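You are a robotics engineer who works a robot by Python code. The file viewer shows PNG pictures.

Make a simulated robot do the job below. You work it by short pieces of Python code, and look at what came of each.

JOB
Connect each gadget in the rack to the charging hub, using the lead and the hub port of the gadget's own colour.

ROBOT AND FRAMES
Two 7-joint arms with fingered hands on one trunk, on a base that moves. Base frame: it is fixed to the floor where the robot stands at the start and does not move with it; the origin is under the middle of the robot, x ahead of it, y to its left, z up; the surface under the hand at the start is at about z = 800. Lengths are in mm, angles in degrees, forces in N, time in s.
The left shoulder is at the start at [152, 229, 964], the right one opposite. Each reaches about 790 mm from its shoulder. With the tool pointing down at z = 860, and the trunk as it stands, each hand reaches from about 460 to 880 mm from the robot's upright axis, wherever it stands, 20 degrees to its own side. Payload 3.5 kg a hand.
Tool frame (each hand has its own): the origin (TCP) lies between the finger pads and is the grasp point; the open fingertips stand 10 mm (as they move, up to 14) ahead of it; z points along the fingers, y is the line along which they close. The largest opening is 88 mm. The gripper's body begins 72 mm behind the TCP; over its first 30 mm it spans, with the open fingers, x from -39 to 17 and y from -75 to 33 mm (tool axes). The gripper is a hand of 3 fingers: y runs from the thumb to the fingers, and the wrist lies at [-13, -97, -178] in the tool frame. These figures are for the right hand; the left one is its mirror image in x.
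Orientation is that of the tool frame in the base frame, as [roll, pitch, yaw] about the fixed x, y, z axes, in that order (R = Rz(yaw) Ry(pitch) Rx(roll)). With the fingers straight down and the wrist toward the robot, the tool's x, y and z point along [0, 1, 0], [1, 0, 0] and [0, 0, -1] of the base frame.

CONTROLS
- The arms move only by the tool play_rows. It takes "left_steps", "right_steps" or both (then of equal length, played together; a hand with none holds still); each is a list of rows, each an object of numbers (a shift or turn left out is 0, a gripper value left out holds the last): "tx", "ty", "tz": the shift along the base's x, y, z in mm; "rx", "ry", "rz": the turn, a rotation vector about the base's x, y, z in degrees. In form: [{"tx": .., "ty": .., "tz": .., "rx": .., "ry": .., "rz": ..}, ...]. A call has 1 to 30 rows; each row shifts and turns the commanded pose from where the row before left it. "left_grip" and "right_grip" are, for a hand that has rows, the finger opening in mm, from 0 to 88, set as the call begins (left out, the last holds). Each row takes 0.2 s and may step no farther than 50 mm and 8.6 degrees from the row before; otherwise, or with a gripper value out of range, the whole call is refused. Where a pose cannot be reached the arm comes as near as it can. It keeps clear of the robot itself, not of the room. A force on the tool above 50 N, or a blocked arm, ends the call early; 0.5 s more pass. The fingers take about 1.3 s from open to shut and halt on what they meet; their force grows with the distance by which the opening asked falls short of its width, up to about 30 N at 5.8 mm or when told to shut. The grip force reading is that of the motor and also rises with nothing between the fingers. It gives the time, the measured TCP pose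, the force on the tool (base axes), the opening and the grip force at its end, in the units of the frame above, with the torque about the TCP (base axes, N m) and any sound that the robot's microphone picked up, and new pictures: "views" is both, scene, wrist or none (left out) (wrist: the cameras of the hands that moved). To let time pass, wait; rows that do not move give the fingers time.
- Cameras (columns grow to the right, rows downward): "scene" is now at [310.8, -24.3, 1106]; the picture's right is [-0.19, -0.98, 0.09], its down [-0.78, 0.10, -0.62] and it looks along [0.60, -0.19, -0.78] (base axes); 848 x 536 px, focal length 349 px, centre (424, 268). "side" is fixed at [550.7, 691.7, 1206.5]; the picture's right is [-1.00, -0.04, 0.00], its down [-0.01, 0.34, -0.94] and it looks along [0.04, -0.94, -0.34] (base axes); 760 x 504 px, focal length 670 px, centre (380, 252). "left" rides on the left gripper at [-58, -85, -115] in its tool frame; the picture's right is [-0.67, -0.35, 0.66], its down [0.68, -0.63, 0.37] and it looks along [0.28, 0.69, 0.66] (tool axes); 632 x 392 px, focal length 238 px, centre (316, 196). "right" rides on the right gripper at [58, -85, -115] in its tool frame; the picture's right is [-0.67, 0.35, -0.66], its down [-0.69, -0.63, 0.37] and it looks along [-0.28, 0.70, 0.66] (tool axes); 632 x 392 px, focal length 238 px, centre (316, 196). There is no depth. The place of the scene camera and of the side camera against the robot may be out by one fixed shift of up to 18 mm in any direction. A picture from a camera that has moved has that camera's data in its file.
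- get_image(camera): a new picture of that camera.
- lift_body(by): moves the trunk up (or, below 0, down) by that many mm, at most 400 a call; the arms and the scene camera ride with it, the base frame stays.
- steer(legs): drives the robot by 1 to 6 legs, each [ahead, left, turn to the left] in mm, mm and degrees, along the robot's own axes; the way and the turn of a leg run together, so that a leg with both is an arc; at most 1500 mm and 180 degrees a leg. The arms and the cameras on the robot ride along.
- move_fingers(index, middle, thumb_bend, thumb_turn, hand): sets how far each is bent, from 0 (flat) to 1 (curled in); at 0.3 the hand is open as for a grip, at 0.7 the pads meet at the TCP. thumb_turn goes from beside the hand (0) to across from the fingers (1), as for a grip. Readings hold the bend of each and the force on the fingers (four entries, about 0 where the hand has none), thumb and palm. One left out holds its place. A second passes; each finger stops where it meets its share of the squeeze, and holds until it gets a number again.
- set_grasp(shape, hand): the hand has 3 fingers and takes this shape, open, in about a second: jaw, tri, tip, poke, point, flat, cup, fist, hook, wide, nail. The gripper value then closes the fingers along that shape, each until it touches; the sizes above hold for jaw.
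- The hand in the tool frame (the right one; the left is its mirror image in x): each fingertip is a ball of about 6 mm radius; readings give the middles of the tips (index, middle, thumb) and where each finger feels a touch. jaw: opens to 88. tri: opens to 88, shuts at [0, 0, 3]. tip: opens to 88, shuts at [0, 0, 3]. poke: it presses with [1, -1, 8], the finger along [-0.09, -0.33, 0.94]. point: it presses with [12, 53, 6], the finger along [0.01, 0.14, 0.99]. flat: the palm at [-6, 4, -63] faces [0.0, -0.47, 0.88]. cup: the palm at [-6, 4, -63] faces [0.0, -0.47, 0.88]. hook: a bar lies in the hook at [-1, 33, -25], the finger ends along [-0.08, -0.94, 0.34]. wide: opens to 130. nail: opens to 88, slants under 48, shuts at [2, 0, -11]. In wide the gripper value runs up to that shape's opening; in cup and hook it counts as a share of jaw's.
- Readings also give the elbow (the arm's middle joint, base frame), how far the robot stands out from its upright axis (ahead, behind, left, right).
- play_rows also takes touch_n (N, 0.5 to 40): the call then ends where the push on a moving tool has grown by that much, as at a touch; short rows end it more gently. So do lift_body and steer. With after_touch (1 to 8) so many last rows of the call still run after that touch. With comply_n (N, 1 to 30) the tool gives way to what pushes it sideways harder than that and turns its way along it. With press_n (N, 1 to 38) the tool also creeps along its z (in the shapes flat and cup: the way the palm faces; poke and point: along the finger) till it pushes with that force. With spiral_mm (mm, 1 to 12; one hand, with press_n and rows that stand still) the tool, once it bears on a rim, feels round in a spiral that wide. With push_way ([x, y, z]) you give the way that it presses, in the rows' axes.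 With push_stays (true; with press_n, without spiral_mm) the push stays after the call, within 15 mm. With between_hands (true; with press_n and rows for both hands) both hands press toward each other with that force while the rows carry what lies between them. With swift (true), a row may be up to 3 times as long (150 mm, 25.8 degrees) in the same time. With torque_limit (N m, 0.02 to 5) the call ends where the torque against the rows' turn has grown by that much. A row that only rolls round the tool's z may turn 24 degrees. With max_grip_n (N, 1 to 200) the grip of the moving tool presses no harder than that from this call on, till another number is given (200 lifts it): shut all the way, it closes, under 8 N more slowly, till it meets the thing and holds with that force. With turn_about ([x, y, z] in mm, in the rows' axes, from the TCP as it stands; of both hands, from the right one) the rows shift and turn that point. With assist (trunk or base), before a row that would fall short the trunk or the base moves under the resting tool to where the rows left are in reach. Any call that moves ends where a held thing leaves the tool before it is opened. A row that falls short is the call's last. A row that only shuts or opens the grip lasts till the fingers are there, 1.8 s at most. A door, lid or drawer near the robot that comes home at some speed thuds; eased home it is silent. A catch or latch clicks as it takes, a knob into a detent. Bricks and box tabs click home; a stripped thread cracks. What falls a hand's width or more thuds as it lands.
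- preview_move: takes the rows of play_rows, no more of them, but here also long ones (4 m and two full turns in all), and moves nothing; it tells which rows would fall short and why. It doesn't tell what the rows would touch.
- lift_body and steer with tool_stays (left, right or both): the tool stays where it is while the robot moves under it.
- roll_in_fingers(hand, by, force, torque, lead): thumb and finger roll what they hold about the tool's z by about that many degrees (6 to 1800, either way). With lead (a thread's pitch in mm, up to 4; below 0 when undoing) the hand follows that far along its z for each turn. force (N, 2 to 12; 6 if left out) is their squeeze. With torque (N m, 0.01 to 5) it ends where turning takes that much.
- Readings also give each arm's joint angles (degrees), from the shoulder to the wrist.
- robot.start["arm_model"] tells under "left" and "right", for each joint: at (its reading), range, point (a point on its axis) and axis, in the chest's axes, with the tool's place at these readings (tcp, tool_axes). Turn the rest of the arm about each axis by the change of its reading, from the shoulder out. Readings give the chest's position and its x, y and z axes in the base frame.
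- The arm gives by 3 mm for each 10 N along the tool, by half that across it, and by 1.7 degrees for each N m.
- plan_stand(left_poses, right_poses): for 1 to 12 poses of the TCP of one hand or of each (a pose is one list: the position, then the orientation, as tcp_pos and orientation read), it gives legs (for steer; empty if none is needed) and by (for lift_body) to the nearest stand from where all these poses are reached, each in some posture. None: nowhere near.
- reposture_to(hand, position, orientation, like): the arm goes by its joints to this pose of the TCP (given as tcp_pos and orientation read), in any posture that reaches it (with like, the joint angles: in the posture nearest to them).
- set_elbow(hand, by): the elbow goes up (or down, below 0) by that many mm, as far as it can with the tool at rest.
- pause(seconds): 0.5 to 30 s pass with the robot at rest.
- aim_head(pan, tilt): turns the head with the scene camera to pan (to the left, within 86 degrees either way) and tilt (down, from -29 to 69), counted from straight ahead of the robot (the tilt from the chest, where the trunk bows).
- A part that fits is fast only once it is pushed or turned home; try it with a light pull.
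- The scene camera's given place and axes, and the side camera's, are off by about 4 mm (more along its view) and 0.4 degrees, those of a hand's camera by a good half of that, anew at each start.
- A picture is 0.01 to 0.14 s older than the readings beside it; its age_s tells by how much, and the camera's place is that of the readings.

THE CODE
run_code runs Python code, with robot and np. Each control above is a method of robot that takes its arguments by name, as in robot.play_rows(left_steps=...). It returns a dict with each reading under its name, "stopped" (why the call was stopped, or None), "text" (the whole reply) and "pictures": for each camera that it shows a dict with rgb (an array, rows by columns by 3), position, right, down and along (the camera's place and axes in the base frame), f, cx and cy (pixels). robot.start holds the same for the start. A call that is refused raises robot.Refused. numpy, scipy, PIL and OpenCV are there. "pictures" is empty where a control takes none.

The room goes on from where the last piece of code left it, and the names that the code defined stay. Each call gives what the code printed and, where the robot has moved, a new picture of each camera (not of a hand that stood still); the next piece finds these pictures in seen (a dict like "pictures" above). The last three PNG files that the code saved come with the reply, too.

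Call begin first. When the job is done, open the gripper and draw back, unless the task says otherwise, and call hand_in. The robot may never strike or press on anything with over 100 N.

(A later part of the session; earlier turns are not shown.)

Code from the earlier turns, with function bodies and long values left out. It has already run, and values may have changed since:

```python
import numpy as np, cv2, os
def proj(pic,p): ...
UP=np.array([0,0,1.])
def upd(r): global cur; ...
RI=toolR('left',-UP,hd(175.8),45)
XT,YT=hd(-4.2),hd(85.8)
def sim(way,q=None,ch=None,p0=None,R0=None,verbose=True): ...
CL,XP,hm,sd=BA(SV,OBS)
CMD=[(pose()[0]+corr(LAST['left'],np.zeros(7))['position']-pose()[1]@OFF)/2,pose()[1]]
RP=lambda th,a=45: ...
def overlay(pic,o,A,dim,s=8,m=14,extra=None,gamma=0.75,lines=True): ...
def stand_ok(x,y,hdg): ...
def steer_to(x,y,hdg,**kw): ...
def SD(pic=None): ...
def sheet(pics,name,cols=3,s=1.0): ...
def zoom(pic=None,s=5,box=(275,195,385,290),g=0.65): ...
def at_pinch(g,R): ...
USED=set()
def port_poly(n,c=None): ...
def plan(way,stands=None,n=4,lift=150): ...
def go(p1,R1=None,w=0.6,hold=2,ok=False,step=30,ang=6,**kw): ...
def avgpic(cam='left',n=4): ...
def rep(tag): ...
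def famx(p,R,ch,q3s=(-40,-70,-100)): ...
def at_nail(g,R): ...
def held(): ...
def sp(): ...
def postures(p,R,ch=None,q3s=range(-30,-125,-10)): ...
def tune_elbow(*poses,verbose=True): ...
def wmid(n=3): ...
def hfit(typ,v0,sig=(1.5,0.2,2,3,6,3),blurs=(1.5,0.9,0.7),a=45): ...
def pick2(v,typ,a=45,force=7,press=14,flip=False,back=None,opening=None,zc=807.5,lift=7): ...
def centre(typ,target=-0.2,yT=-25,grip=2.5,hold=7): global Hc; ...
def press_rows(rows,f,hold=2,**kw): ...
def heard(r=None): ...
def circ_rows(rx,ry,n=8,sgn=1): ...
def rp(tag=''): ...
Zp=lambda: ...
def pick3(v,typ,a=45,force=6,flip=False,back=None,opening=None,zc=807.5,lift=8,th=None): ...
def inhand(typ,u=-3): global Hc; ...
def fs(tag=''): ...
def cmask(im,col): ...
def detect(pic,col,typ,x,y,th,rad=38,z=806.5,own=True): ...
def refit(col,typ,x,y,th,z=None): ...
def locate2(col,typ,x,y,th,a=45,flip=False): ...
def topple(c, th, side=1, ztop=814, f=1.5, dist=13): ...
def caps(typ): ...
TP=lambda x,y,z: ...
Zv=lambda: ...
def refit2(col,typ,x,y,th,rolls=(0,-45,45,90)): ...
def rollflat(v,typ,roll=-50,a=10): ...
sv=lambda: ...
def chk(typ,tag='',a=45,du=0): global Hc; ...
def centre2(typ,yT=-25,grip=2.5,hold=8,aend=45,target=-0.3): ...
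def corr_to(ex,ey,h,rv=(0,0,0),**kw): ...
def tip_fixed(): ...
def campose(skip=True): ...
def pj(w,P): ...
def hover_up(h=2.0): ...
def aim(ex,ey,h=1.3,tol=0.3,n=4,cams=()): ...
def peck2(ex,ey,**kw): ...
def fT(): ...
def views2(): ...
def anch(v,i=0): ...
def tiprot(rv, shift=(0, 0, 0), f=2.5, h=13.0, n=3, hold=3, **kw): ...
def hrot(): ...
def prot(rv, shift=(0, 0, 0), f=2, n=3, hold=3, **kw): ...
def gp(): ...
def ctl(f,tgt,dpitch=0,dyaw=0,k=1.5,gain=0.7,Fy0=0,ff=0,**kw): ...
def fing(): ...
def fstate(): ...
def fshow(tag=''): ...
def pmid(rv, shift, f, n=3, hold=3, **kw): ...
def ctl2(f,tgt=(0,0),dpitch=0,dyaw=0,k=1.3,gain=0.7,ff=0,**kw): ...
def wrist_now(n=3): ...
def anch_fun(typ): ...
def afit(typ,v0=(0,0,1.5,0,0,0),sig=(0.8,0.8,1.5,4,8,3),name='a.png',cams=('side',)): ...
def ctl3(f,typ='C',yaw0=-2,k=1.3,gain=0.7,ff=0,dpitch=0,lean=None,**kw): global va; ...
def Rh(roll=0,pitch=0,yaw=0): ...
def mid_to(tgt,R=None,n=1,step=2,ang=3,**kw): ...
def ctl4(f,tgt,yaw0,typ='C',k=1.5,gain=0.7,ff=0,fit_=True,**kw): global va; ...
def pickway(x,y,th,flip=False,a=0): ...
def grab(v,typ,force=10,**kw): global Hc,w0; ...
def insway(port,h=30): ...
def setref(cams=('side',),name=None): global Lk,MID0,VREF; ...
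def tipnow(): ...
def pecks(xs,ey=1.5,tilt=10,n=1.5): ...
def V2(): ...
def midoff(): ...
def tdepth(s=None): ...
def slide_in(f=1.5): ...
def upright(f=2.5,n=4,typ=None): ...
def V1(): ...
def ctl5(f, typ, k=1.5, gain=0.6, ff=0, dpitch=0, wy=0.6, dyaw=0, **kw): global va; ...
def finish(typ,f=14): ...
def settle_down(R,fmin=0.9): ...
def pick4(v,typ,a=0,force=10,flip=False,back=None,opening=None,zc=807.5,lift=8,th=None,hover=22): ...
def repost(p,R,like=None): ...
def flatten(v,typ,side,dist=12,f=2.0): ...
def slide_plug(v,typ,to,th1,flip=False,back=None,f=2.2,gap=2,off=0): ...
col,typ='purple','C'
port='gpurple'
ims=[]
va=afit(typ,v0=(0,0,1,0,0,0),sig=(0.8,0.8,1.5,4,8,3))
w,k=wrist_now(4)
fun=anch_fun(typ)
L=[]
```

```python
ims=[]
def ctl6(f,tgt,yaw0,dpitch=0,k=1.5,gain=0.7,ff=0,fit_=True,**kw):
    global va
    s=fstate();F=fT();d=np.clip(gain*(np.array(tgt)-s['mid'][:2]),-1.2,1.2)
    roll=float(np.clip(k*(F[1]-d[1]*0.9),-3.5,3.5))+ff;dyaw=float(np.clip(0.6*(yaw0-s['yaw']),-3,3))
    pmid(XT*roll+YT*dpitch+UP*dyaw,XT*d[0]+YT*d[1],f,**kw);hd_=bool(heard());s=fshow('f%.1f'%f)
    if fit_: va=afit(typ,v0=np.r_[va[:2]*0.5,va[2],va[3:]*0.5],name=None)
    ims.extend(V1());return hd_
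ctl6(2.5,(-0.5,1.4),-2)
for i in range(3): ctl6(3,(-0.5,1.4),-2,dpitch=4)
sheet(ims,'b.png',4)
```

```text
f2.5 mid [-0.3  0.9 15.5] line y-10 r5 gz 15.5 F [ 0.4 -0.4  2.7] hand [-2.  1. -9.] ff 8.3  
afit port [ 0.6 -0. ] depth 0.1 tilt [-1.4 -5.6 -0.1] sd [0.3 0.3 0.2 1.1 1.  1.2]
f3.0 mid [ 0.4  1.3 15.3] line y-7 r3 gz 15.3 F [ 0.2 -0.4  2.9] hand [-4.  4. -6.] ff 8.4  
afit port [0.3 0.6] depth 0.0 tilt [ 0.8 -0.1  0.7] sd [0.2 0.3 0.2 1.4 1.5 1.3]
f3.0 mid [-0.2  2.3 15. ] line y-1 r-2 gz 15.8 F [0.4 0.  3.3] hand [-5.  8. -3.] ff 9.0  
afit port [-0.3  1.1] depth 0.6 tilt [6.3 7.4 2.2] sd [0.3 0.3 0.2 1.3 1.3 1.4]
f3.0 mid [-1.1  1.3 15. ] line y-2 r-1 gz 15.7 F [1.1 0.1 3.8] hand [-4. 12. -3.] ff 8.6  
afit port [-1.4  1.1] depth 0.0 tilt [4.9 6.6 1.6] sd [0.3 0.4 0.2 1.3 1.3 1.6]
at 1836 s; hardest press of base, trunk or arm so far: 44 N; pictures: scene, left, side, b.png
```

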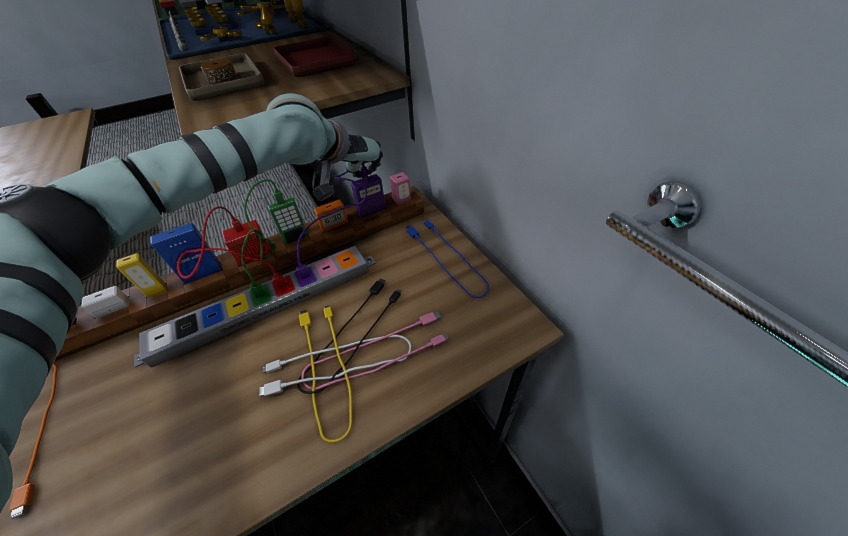

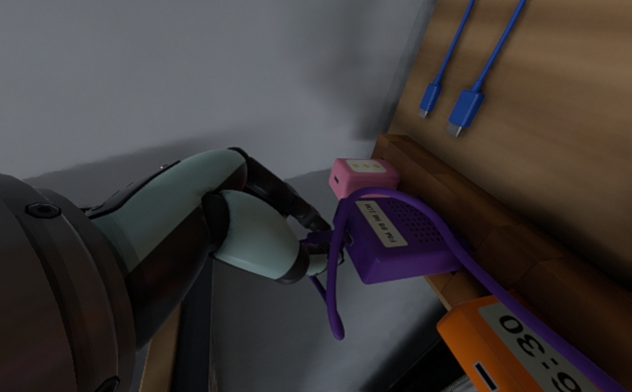

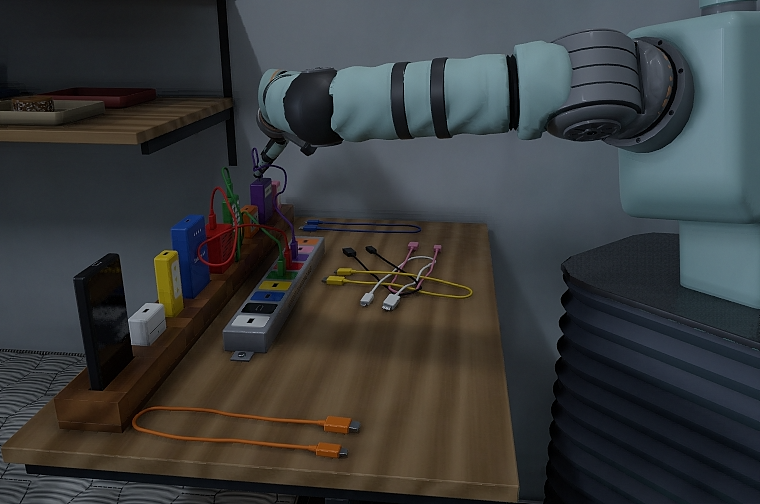

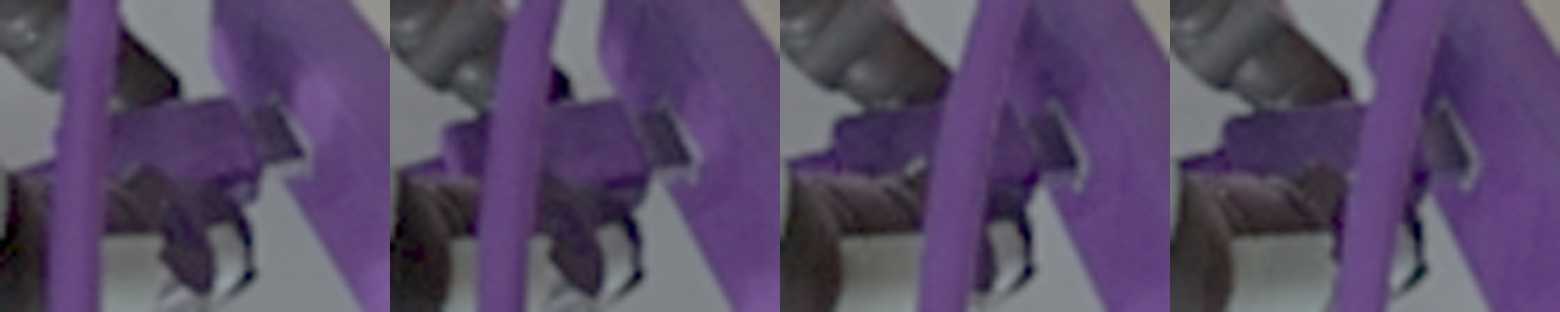

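```python
def sidez(s=14,m=(20,34,8)):
    q=SD(avgpic('side',4));u,v_=proj(q,XP[port]);x0,y0=int(u-m[0]),int(v_-m[1]);im=zoom(q,s,(x0,y0,x0+2*m[0],y0+m[1]+m[2]),0.55).copy()
    P=lambda p: tuple(int(round(t)) for t in (proj(q,p)-[x0,y0]+0.5)*s-0.5)
    im2=im.copy()
    for z0,z1 in ((-3,0),(30,48)): cv2.line(im2,P(XP[port]+UP*z0),P(XP[port]+UP*z1),(0,255,0),1)
    return [im,im2]
ctl6(3,(0.2,1.4),-2,fit_=False)
sheet(sidez()+V1(),'a.png',3)
```

```text
f3.0 mid [ 0.2  1.2 15.1] line y-2 r-1 gz 15.9 F [0.6 0.2 2.9] hand [-4. 12. -3.] ff 8.6
at 1837 s; hardest press of base, trunk or arm so far: 44 N; pictures: scene, side, a.png
```

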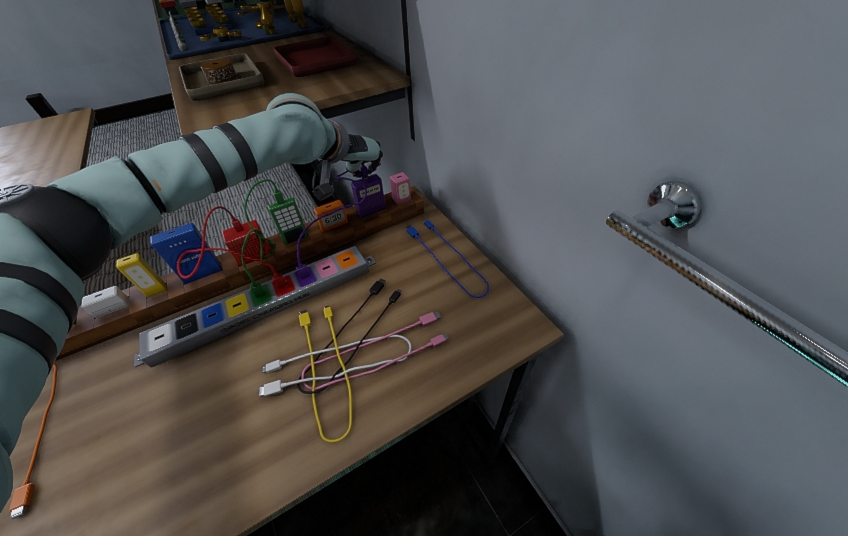

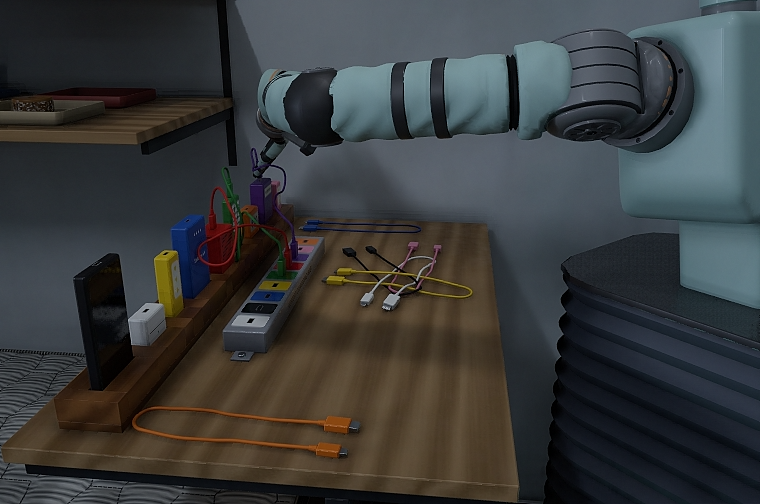

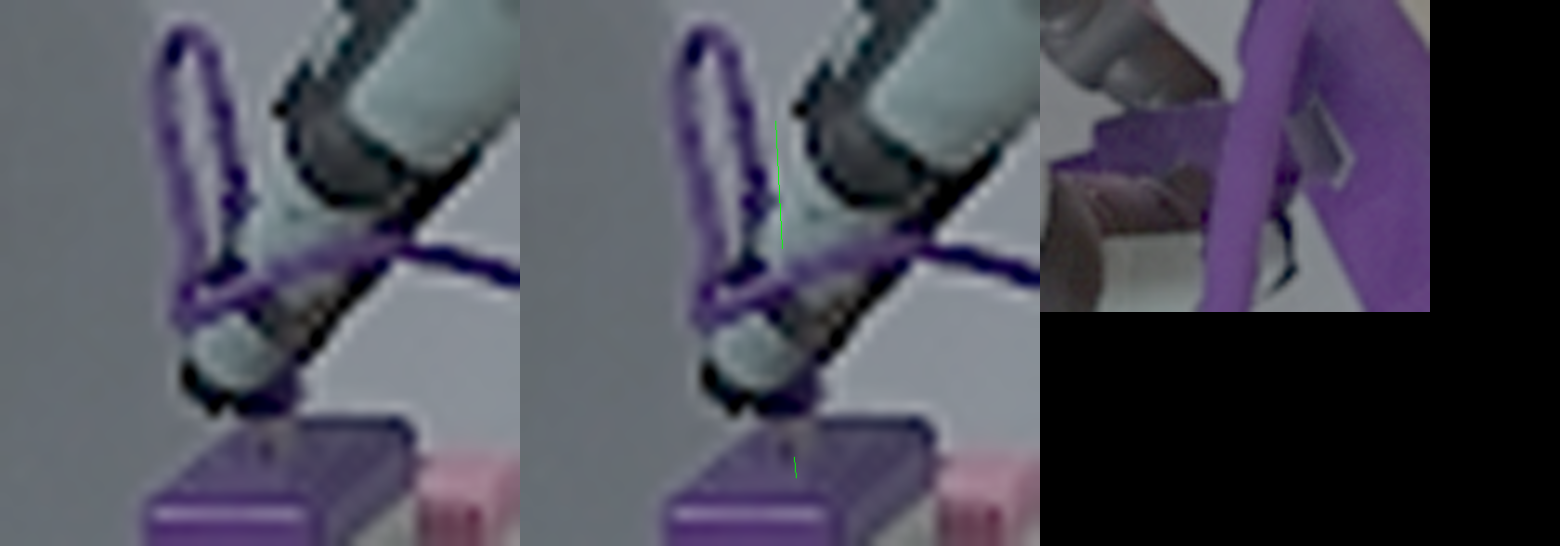

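```python
ims=[];S=[]
for f in (3,4.5,6):
    ctl6(f,(-0.8,1.2),-2,fit_=False,ff=-0.3);S+=sidez(s=10)[1:]
sheet(S+ims,'a.png',3)
```

```text
f3.0 mid [ 0.2  1.2 15.1] line y-2 r-1 gz 15.9 F [0.4 0.4 2.8] hand [-4. 12. -4.] ff 8.5  
f4.5 mid [-1.   1.1 14.6] line y-2 r-1 gz 15.4 F [1.1 0.1 4.5] hand [-4. 12. -4.] ff 8.6  
f6.0 mid [-1.1  0.5 15.4] line y-4 r5 gz 15.1 F [0.9 0.  5.6] hand [-4. 12. -4.] ff 8.8
at 1841 s; hardest press of base, trunk or arm so far: 44 N; pictures: scene, side, a.png
```

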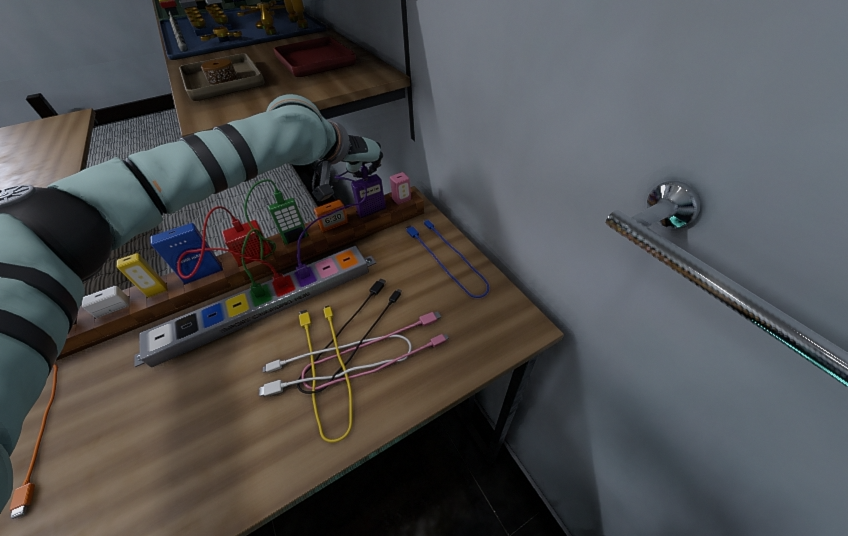

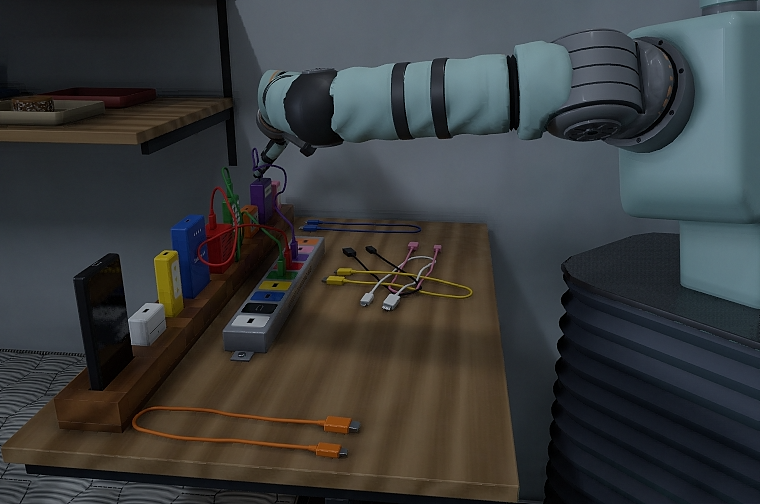

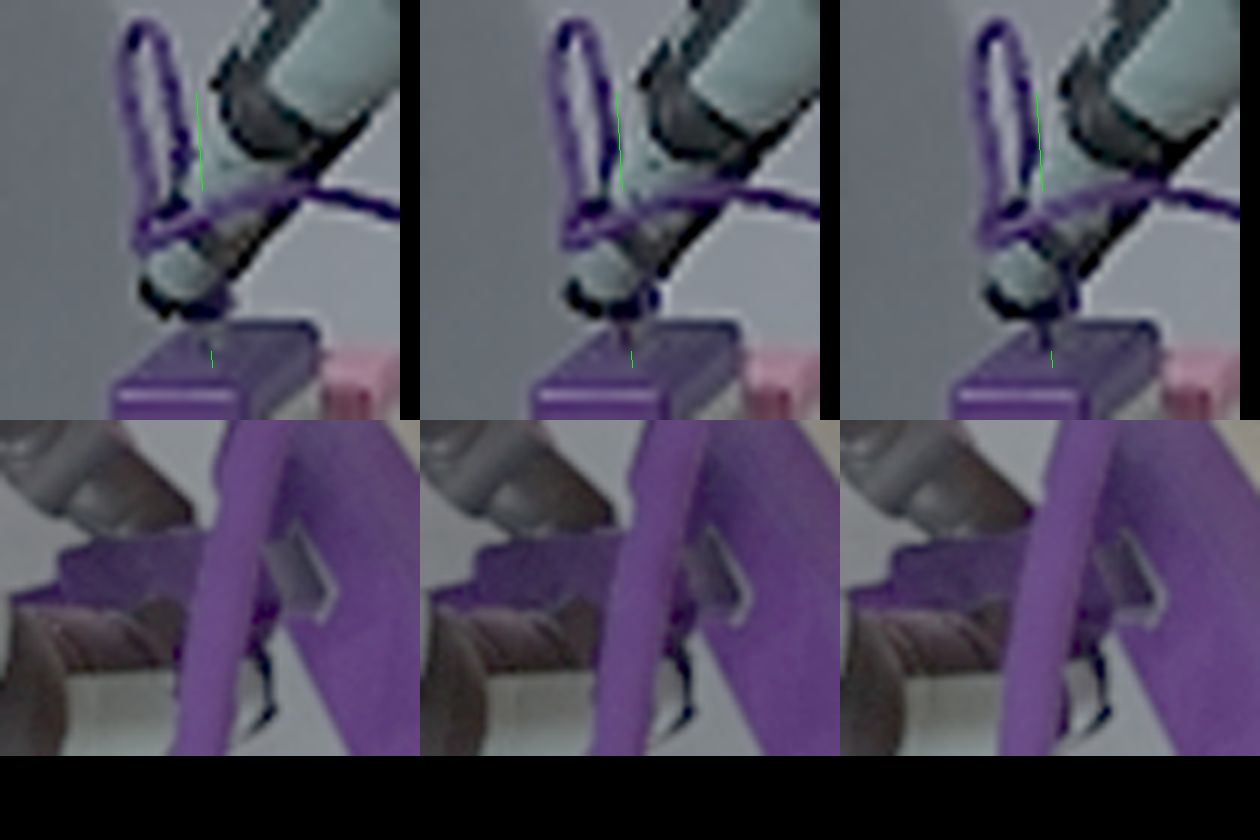

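```python
ims=[];S=[]
ctl6(6,(-0.9,1.0),-2,fit_=False,max_grip_n=11,hold=4);S+=sidez(s=10)[1:]
for f in (8.5,10.5):
    h_=ctl6(f,(-0.9,1.0),-2,fit_=False,ff=-0.6,hold=4);S+=sidez(s=10)[1:]
    if h_: break
sheet(S+ims,'a.png',len(S))
```

```text
f6.0 mid [-2.4  0.5 14.6] line y-3 r1 gz 15.1 F [ 0.9 -0.2  5.8] hand [-4. 12. -3.] ff 10.9  
f8.5 mid [-1.4  1.2 12.9] line y-3 r-0 gz 13.4 F [ 1.1 -0.1  7.6] hand [-6. 12. -2.] ff 11.1  
f10.5 mid [-1.7  1.1 12.6] line y-2 r-1 gz 13.1 F [1.  0.7 9.5] hand [-6. 12. -2.] ff 11.1
at 1846 s; hardest press of base, trunk or arm so far: 44 N; pictures: scene, side, a.png
```

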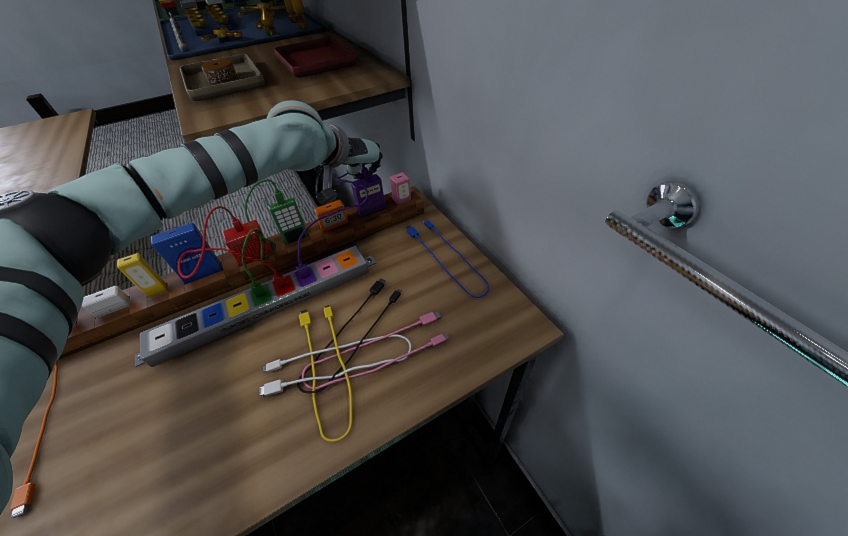

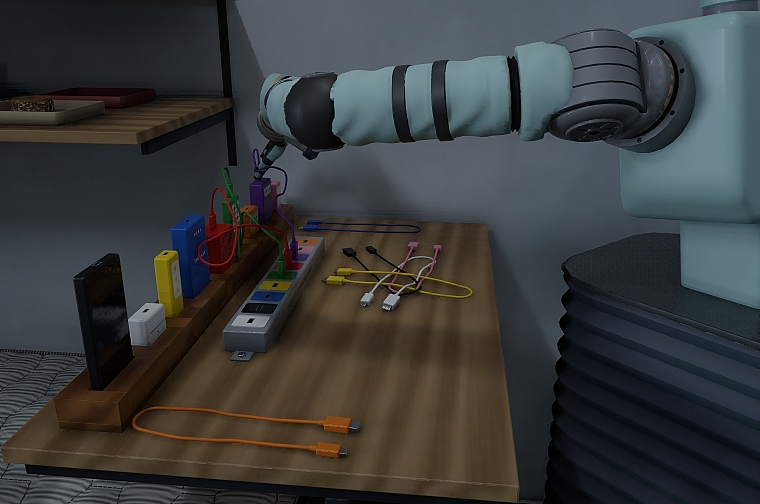

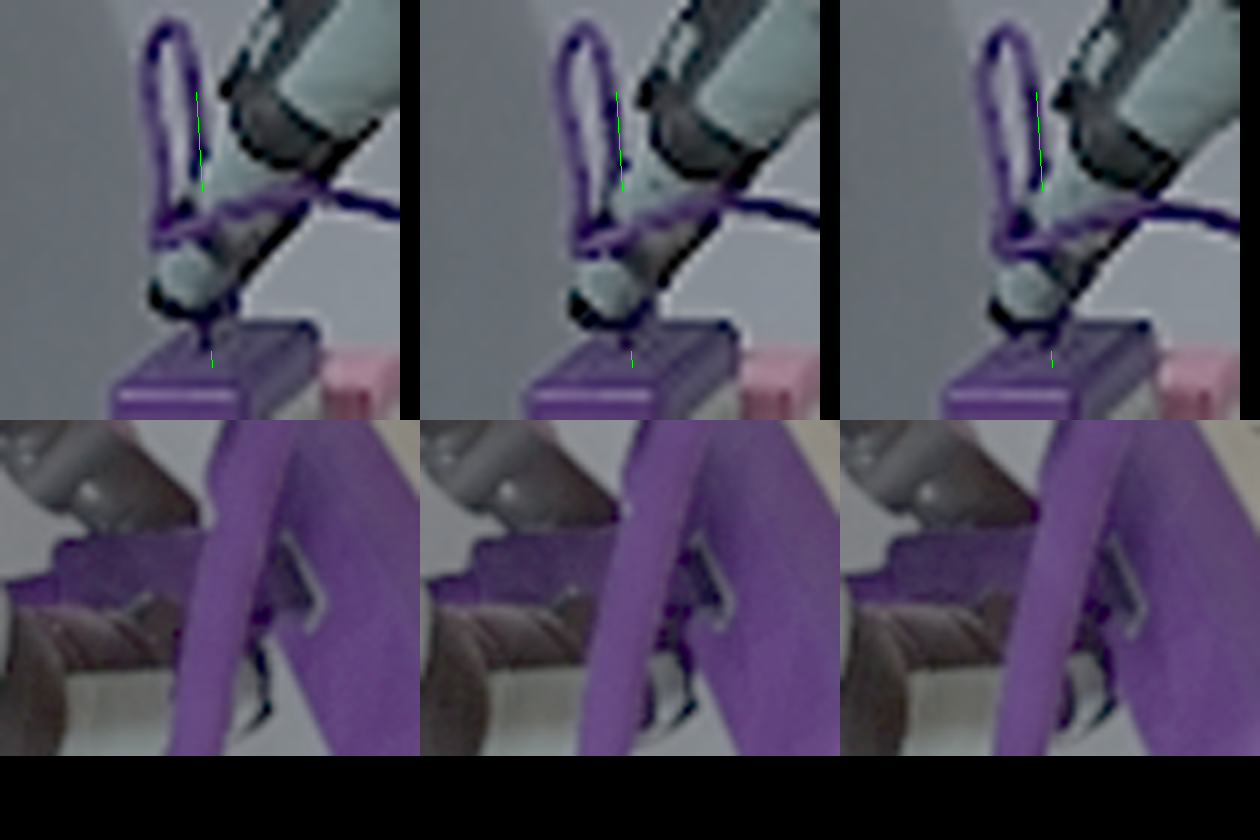

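```python
ims=[];S=[]
for f in (12,13.5,14.5):
    h_=ctl6(f,(-1.3,1.0),-2,fit_=False,ff=-0.6,hold=4);S+=sidez(s=10)[1:]
    if h_: break
sheet(S+ims,'a.png',len(S));print(h_)
```

```text
f12.0 mid [-1.1  0.8  7.9] line y-2 r-1 gz 8.4 F [0.8 0.5 9.1] hand [-6. 12. -1.] ff 11.2  ['heard: snap']
True
at 1848 s; hardest press of base, trunk or arm so far: 44 N; pictures: scene, left, side, a.png
```

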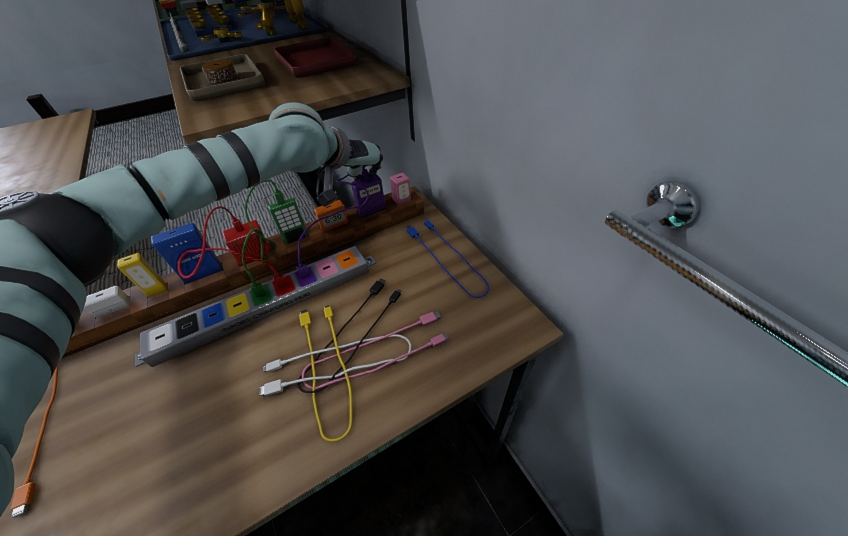

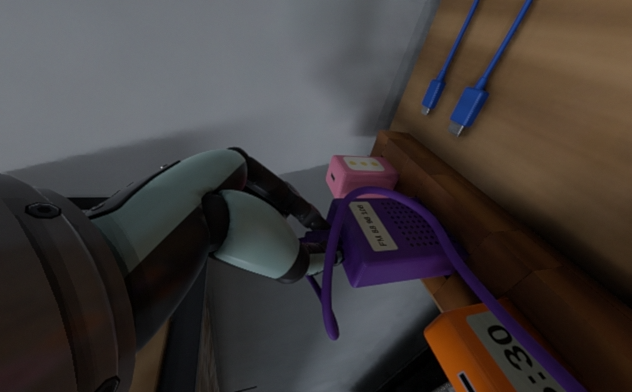

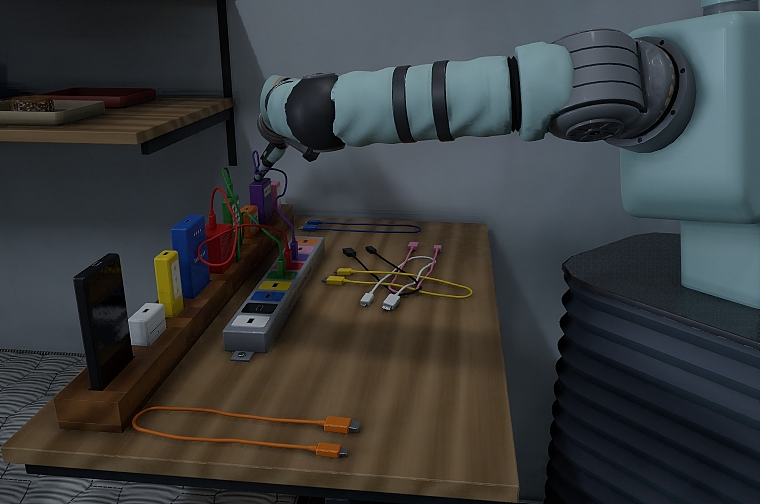

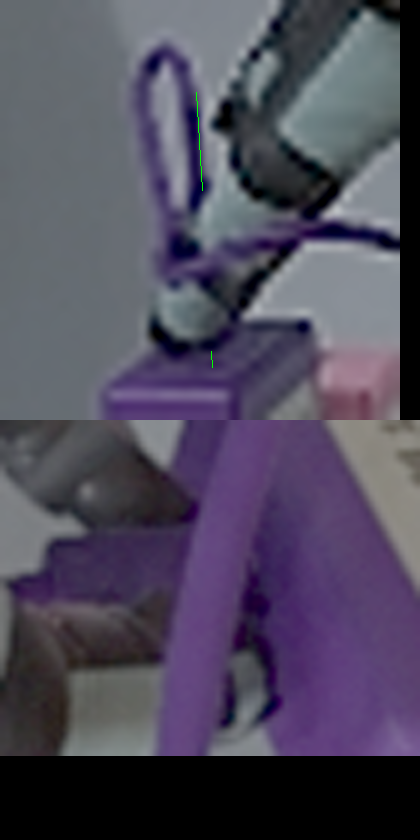

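```python
im=finish(typ,f=12);sheet(im,'a.png',2);print(USED)
```

```text
home mid [-1.   0.8  7.9] line y-2 r-0 gz 8.4 F [ 0.6  0.8 11.2] hand [-6. 12. -1.] ff 11.0  
t 1857.2 stop None dev [ 1.1  0.3 -0.5] [ 0. -0. -0.] F [0.5, -0.2, -0.4] [0.28, 0.28, -0.1] w 19.5 gf 0.1 ff [0.0, 0.0, 0.1, 0.0, 0.1, 0.0] q [ 78.  64. -60.  82.  77. -53.   2.] 
{'hpurple', 'hred', 'gpurple', 'ggreen', 'hgreen', 'gred'}
at 1859 s; hardest press of base, trunk or arm so far: 44 N; pictures: scene, left, side, a.png
```

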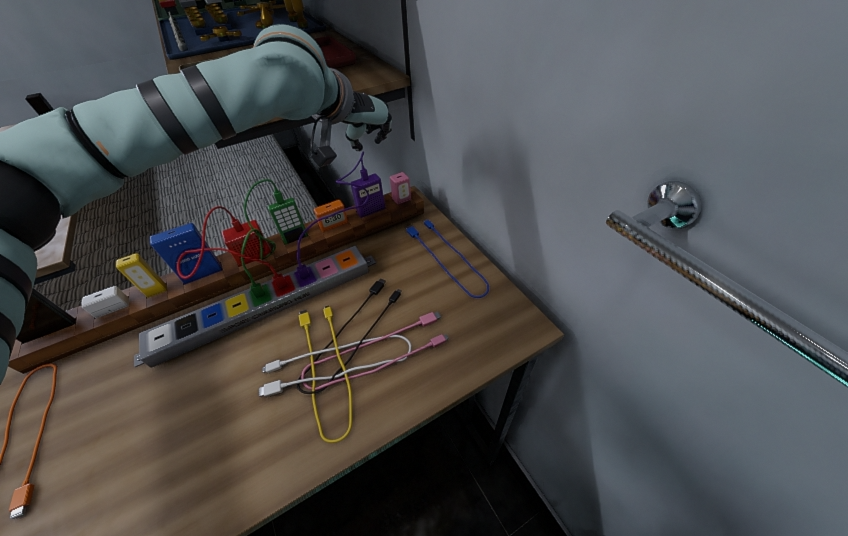

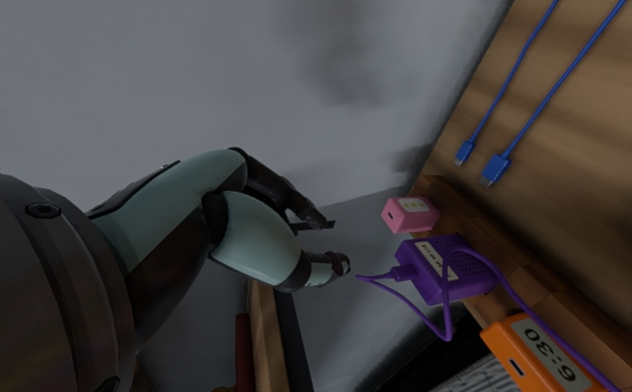

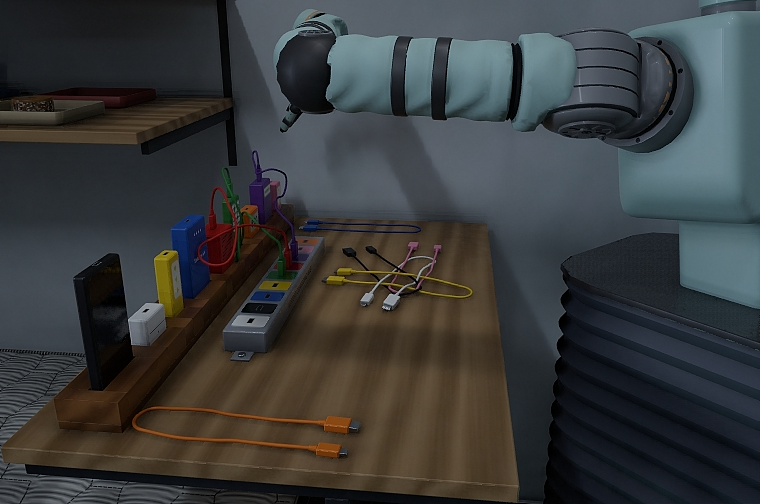

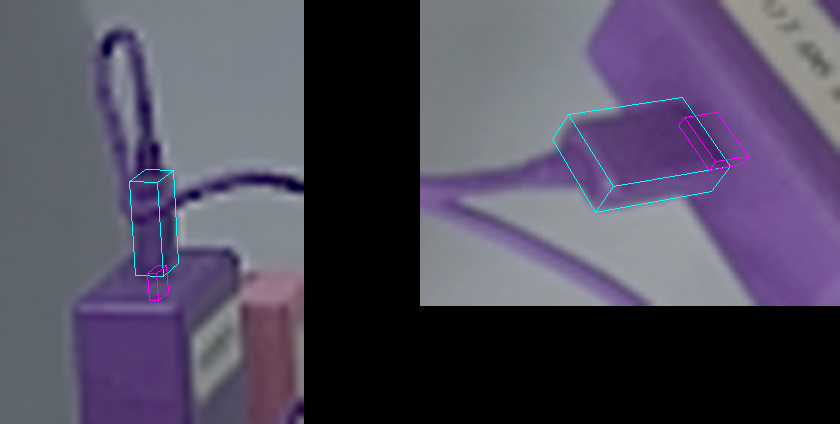

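```python
go(*at_pinch([660,-400,1000],RI),step=25)
plan(pickway(596,106,172)+[at_pinch([600,40,860],RP(200,0)),at_pinch([610,-40,860],RP(230,0))],stands=[(x,y,h) for x in (30,60,90) for y in (-100,-50,0) for h in (-15,0,15)],n=8)
print(cur['left_joint angles'])
```

```text
(41, (90, 0, 0), array([ 64.,  43., -45.,  83., 123., -91., -29.]), array([ 72.,  30., -59.,  96.,  69., -80.,  60.]))
   (40, (60, 0, 0), array([ 67.,  39., -45.,  73., 124., -93., -33.]), array([ 74.,  29., -60.,  88.,  71., -75.,  54.]))
   (39, (90, -50, 15), array([  74.,   24.,  -45.,   60.,  125., -102.,  -39.]), array([ 76.,  17., -60.,  83.,  73., -75.,  43.]))
   (38, (30, 0, 0), array([ 71.,  35., -45.,  61., 126., -96., -38.]), array([ 78.,  27., -62.,  80.,  74., -70.,  48.]))
   (37, (90, 0, -15), array([ 52.,  70., -45., 101., 127., -74., -32.]), array([ 67.,  53., -61., 113.,  68., -79.,  74.]))
   (36, (90, -50, 0), array([ 62.,  50., -45.,  84., 128., -91., -34.]), array([ 70.,  39., -60., 102.,  71., -76.,  57.]))
   (35, (60, -50, 0), array([ 65.,  46., -45.,  74., 129., -94., -38.]), array([ 72.,  37., -60.,  94.,  73., -73.,  51.]))
   (35, (60, 0, -15), array([ 54.,  66., -45.,  92., 129., -78., -34.]), array([ 69.,  52., -62., 106.,  70., -74.,  68.]))
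[75.5, 80.4, -60.3, 129.5, 62.9, -80.4, 41.5]
at 1860 s; hardest press of base, trunk or arm so far: 44 N; pictures: scene, left, side
```

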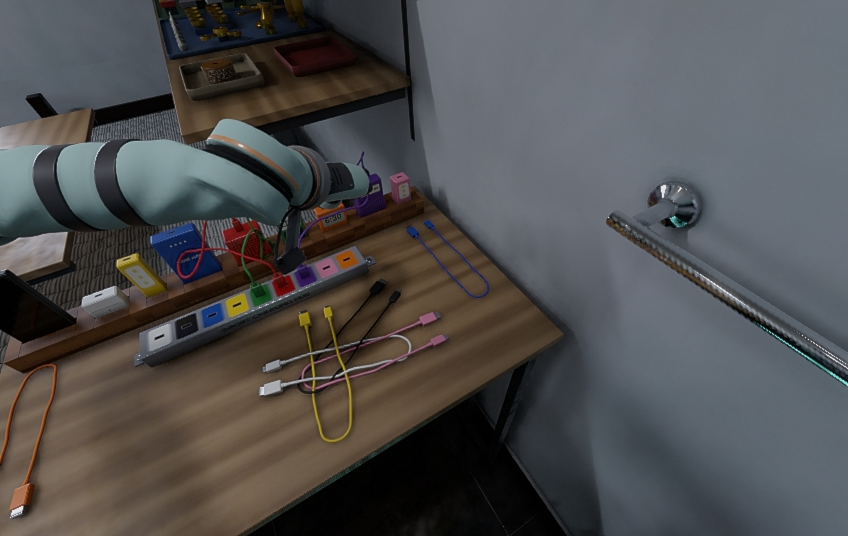

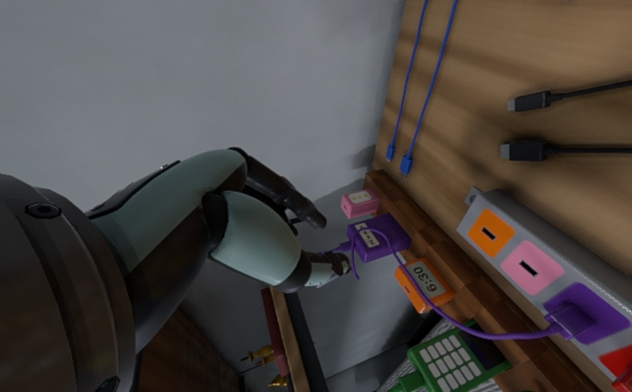

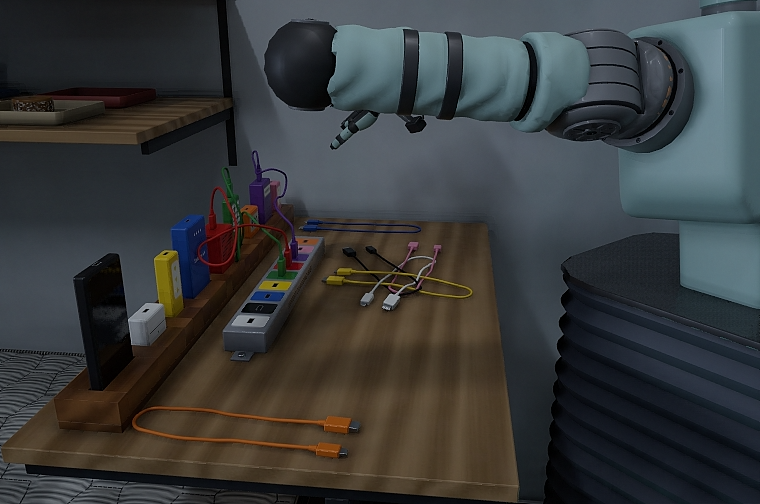

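```python
print(stand_ok(60,-70,-49),stand_ok(60,-70,-30),stand_ok(60,-70,-12))
steer_to(60,-70,-49.3);steer_to(60,-70,-12);upd(robot.aim_head(pan=-5,tilt=42));print(CMD[0],cur['left_joint angles'])
col,typ,port='orange','A','horange'
print(sim([at_pinch([600,60,920],RP(230,10)),at_pinch([620,110,860],RP(172,0))]))
```

```text
True True True
steer None [60.4, -68.8, -49.5] [563.0, 255.0, 553.0, 370.0]
steer None [57.4, -72.2, -12.2] [562.0, 256.0, 554.0, 370.0]
[ 638.2   66.2 1001.8] [75.6, 80.3, -60.3, 129.5, 63.1, -80.6, 41.6]
   [600.3  60.4 923. ] q [ 65.  84. -58. 114.  99. -52.  37.] err 0.0 elb [ 378.  380. 1132.] (125.8, 'table', 'h12')
   [620. 110. 863.] q [ 58.  71. -51.  85. 140. -80. -47.] err 0.0 elb [ 403.  353. 1075.] (66.0, 'table', 'h12')
(array([ 58. ,  71.1, -51.2,  85. , 139.6, -80.4, -46.7]), np.float64(0.02987520688414734), (66.0, 'table', 'h12'))
at 1866 s; hardest press of base, trunk or arm so far: 44 N; pictures: scene, right, left, side
```

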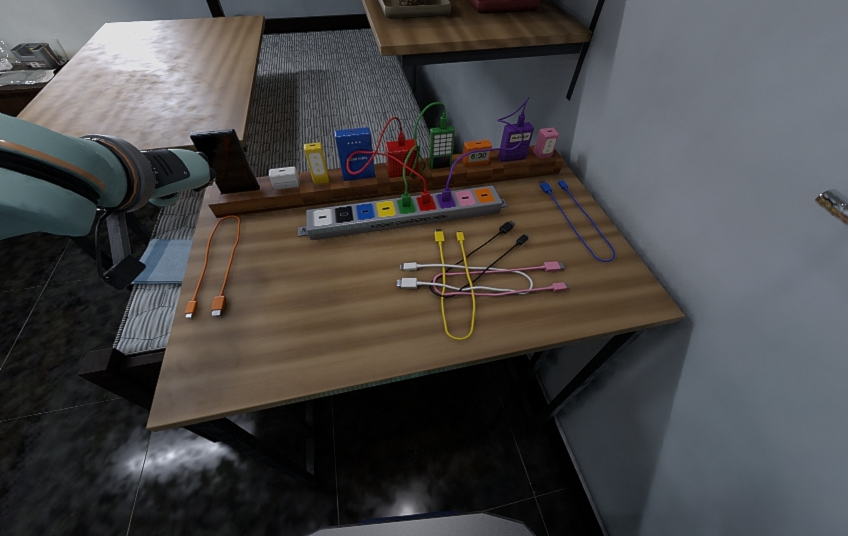

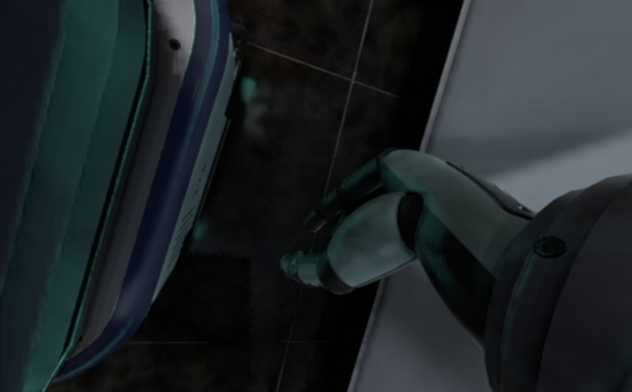

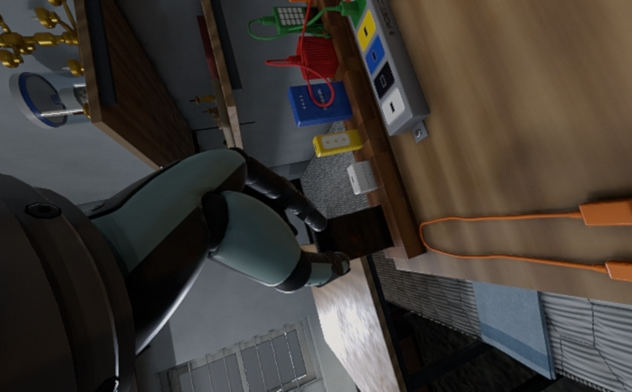

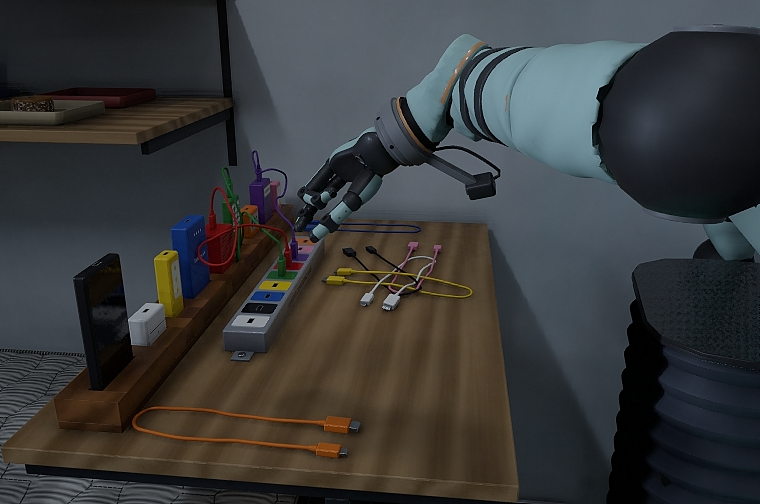

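```python
go(*at_pinch([600,60,920],RP(230,10)))
v,im=locate2('orange','A',596,106,172,a=0);print(v.round(1),DSC)
sheet(im,'a.png',3)
```

```text
detect 0.82 [597.  105.4] 172
fit6 [596.8 105.5 804.5 172.3   1.5   2.5] sd [0.1 0.2 0.4 0.2 0.4 0.6] shifts [-0.7 -0.2  0.  -1.1  1.6 -0.2]
[596.8 105.5 804.5 172.3   1.5   2.5] 0.8158854842185974
at 1871 s; hardest press of base, trunk or arm so far: 44 N; pictures: scene, left, side, a.png
```

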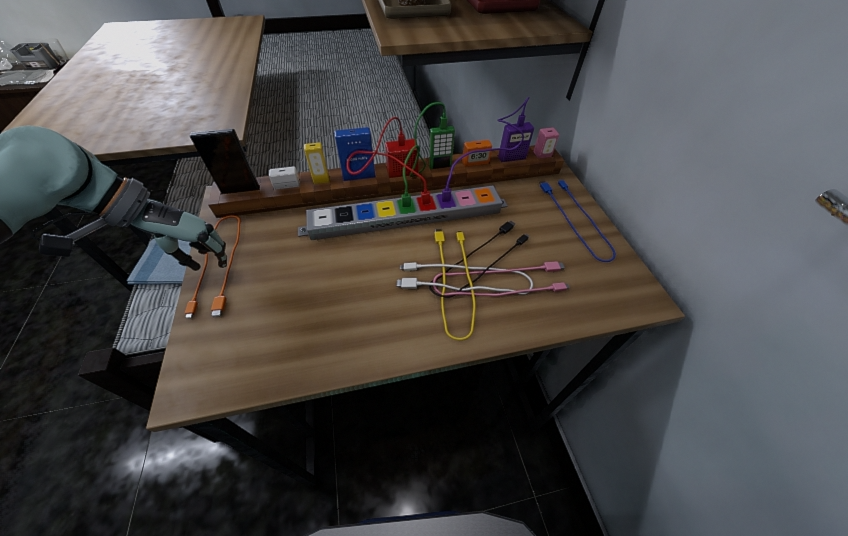

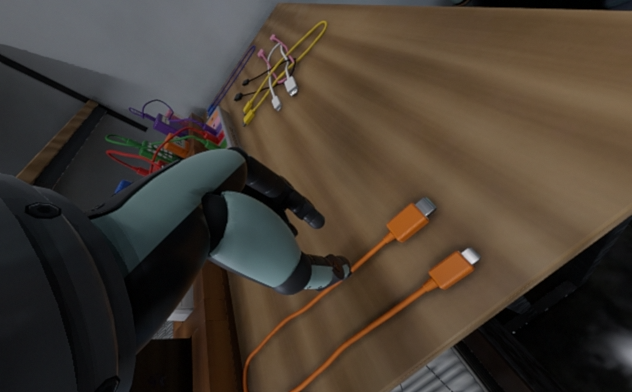

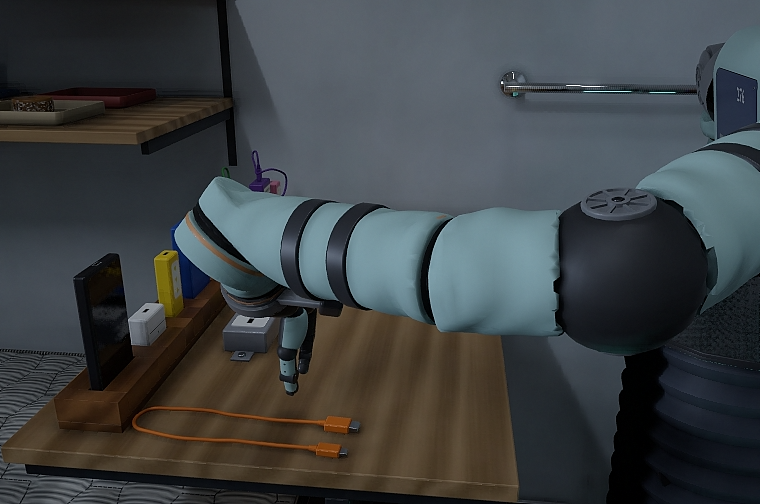

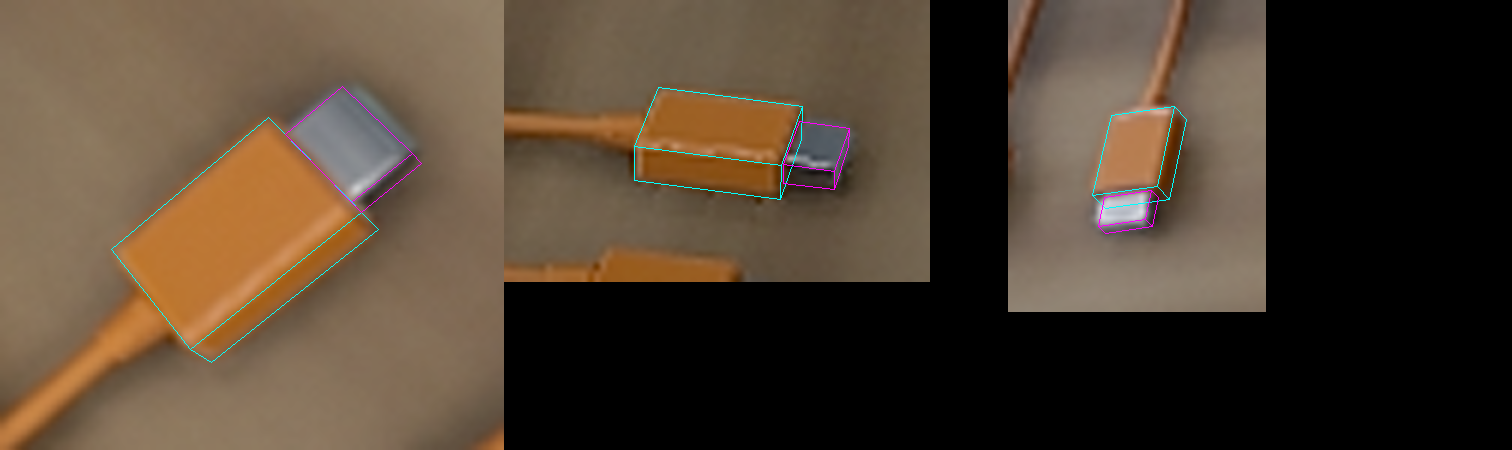

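```python
grab(v,'A',force=10);ims=[Zv()]
go(CMD[0]+[0,0,14],step=6);go(*at_pinch([580,20,835],RP(185,0)),step=12);chk('A','1',0);ims.append(Zv())
go(*at_pinch([560,-80,840],RP(215,0)),step=12);chk('A','2',0);ims.append(Zv())
sheet(ims,'a.png',3)
```

```text
down: pinch z 807.3 [0.49, 0.31, 1.03] [0.0, 0.1, 0.0, 0.0, 1.4, 0.0]
shut t 1881.6 ff 12.0 9.9 gf 9.8 w 11.3 tips [-1.2, 12.8, 4.0] [0.5, -11.0, 2.2] bend [0.63, 1.0, 0.65, 1.0]
lifted t 1882.7 ff 10.2 10.2 gf 9.4 w 11.4 tips [-1.2, 12.8, 4.0] [-0.4, -11.0, 1.7] bend [0.63, 1.0, 0.65, 1.0]
hand [ 2.5  1.5 -3.1 -0.8 -8.6 -3.9] [[-1.2, 12.8, 4.0], [7.5, -2.0, -49.2], [-0.4, -11.0, 1.7]]
1 t 1886.6 ff 10.1 gf 9.7 w 11.4 hand [  2.9   1.6  -3.3  -4.4 -10.9  -2.6] tips [-1.2, 12.8, 4.0] [-1.0, -10.9, 2.2]
2 t 1889.5 ff 10.1 gf 9.6 w 11.4 hand [ 3.   1.6 -3.3 -6.7 -9.3 -2.2] tips [-1.2, 12.8, 4.0] [-1.0, -10.9, 2.2]
at 1890 s; hardest press of base, trunk or arm so far: 44 N; pictures: scene, left, side, a.png
```

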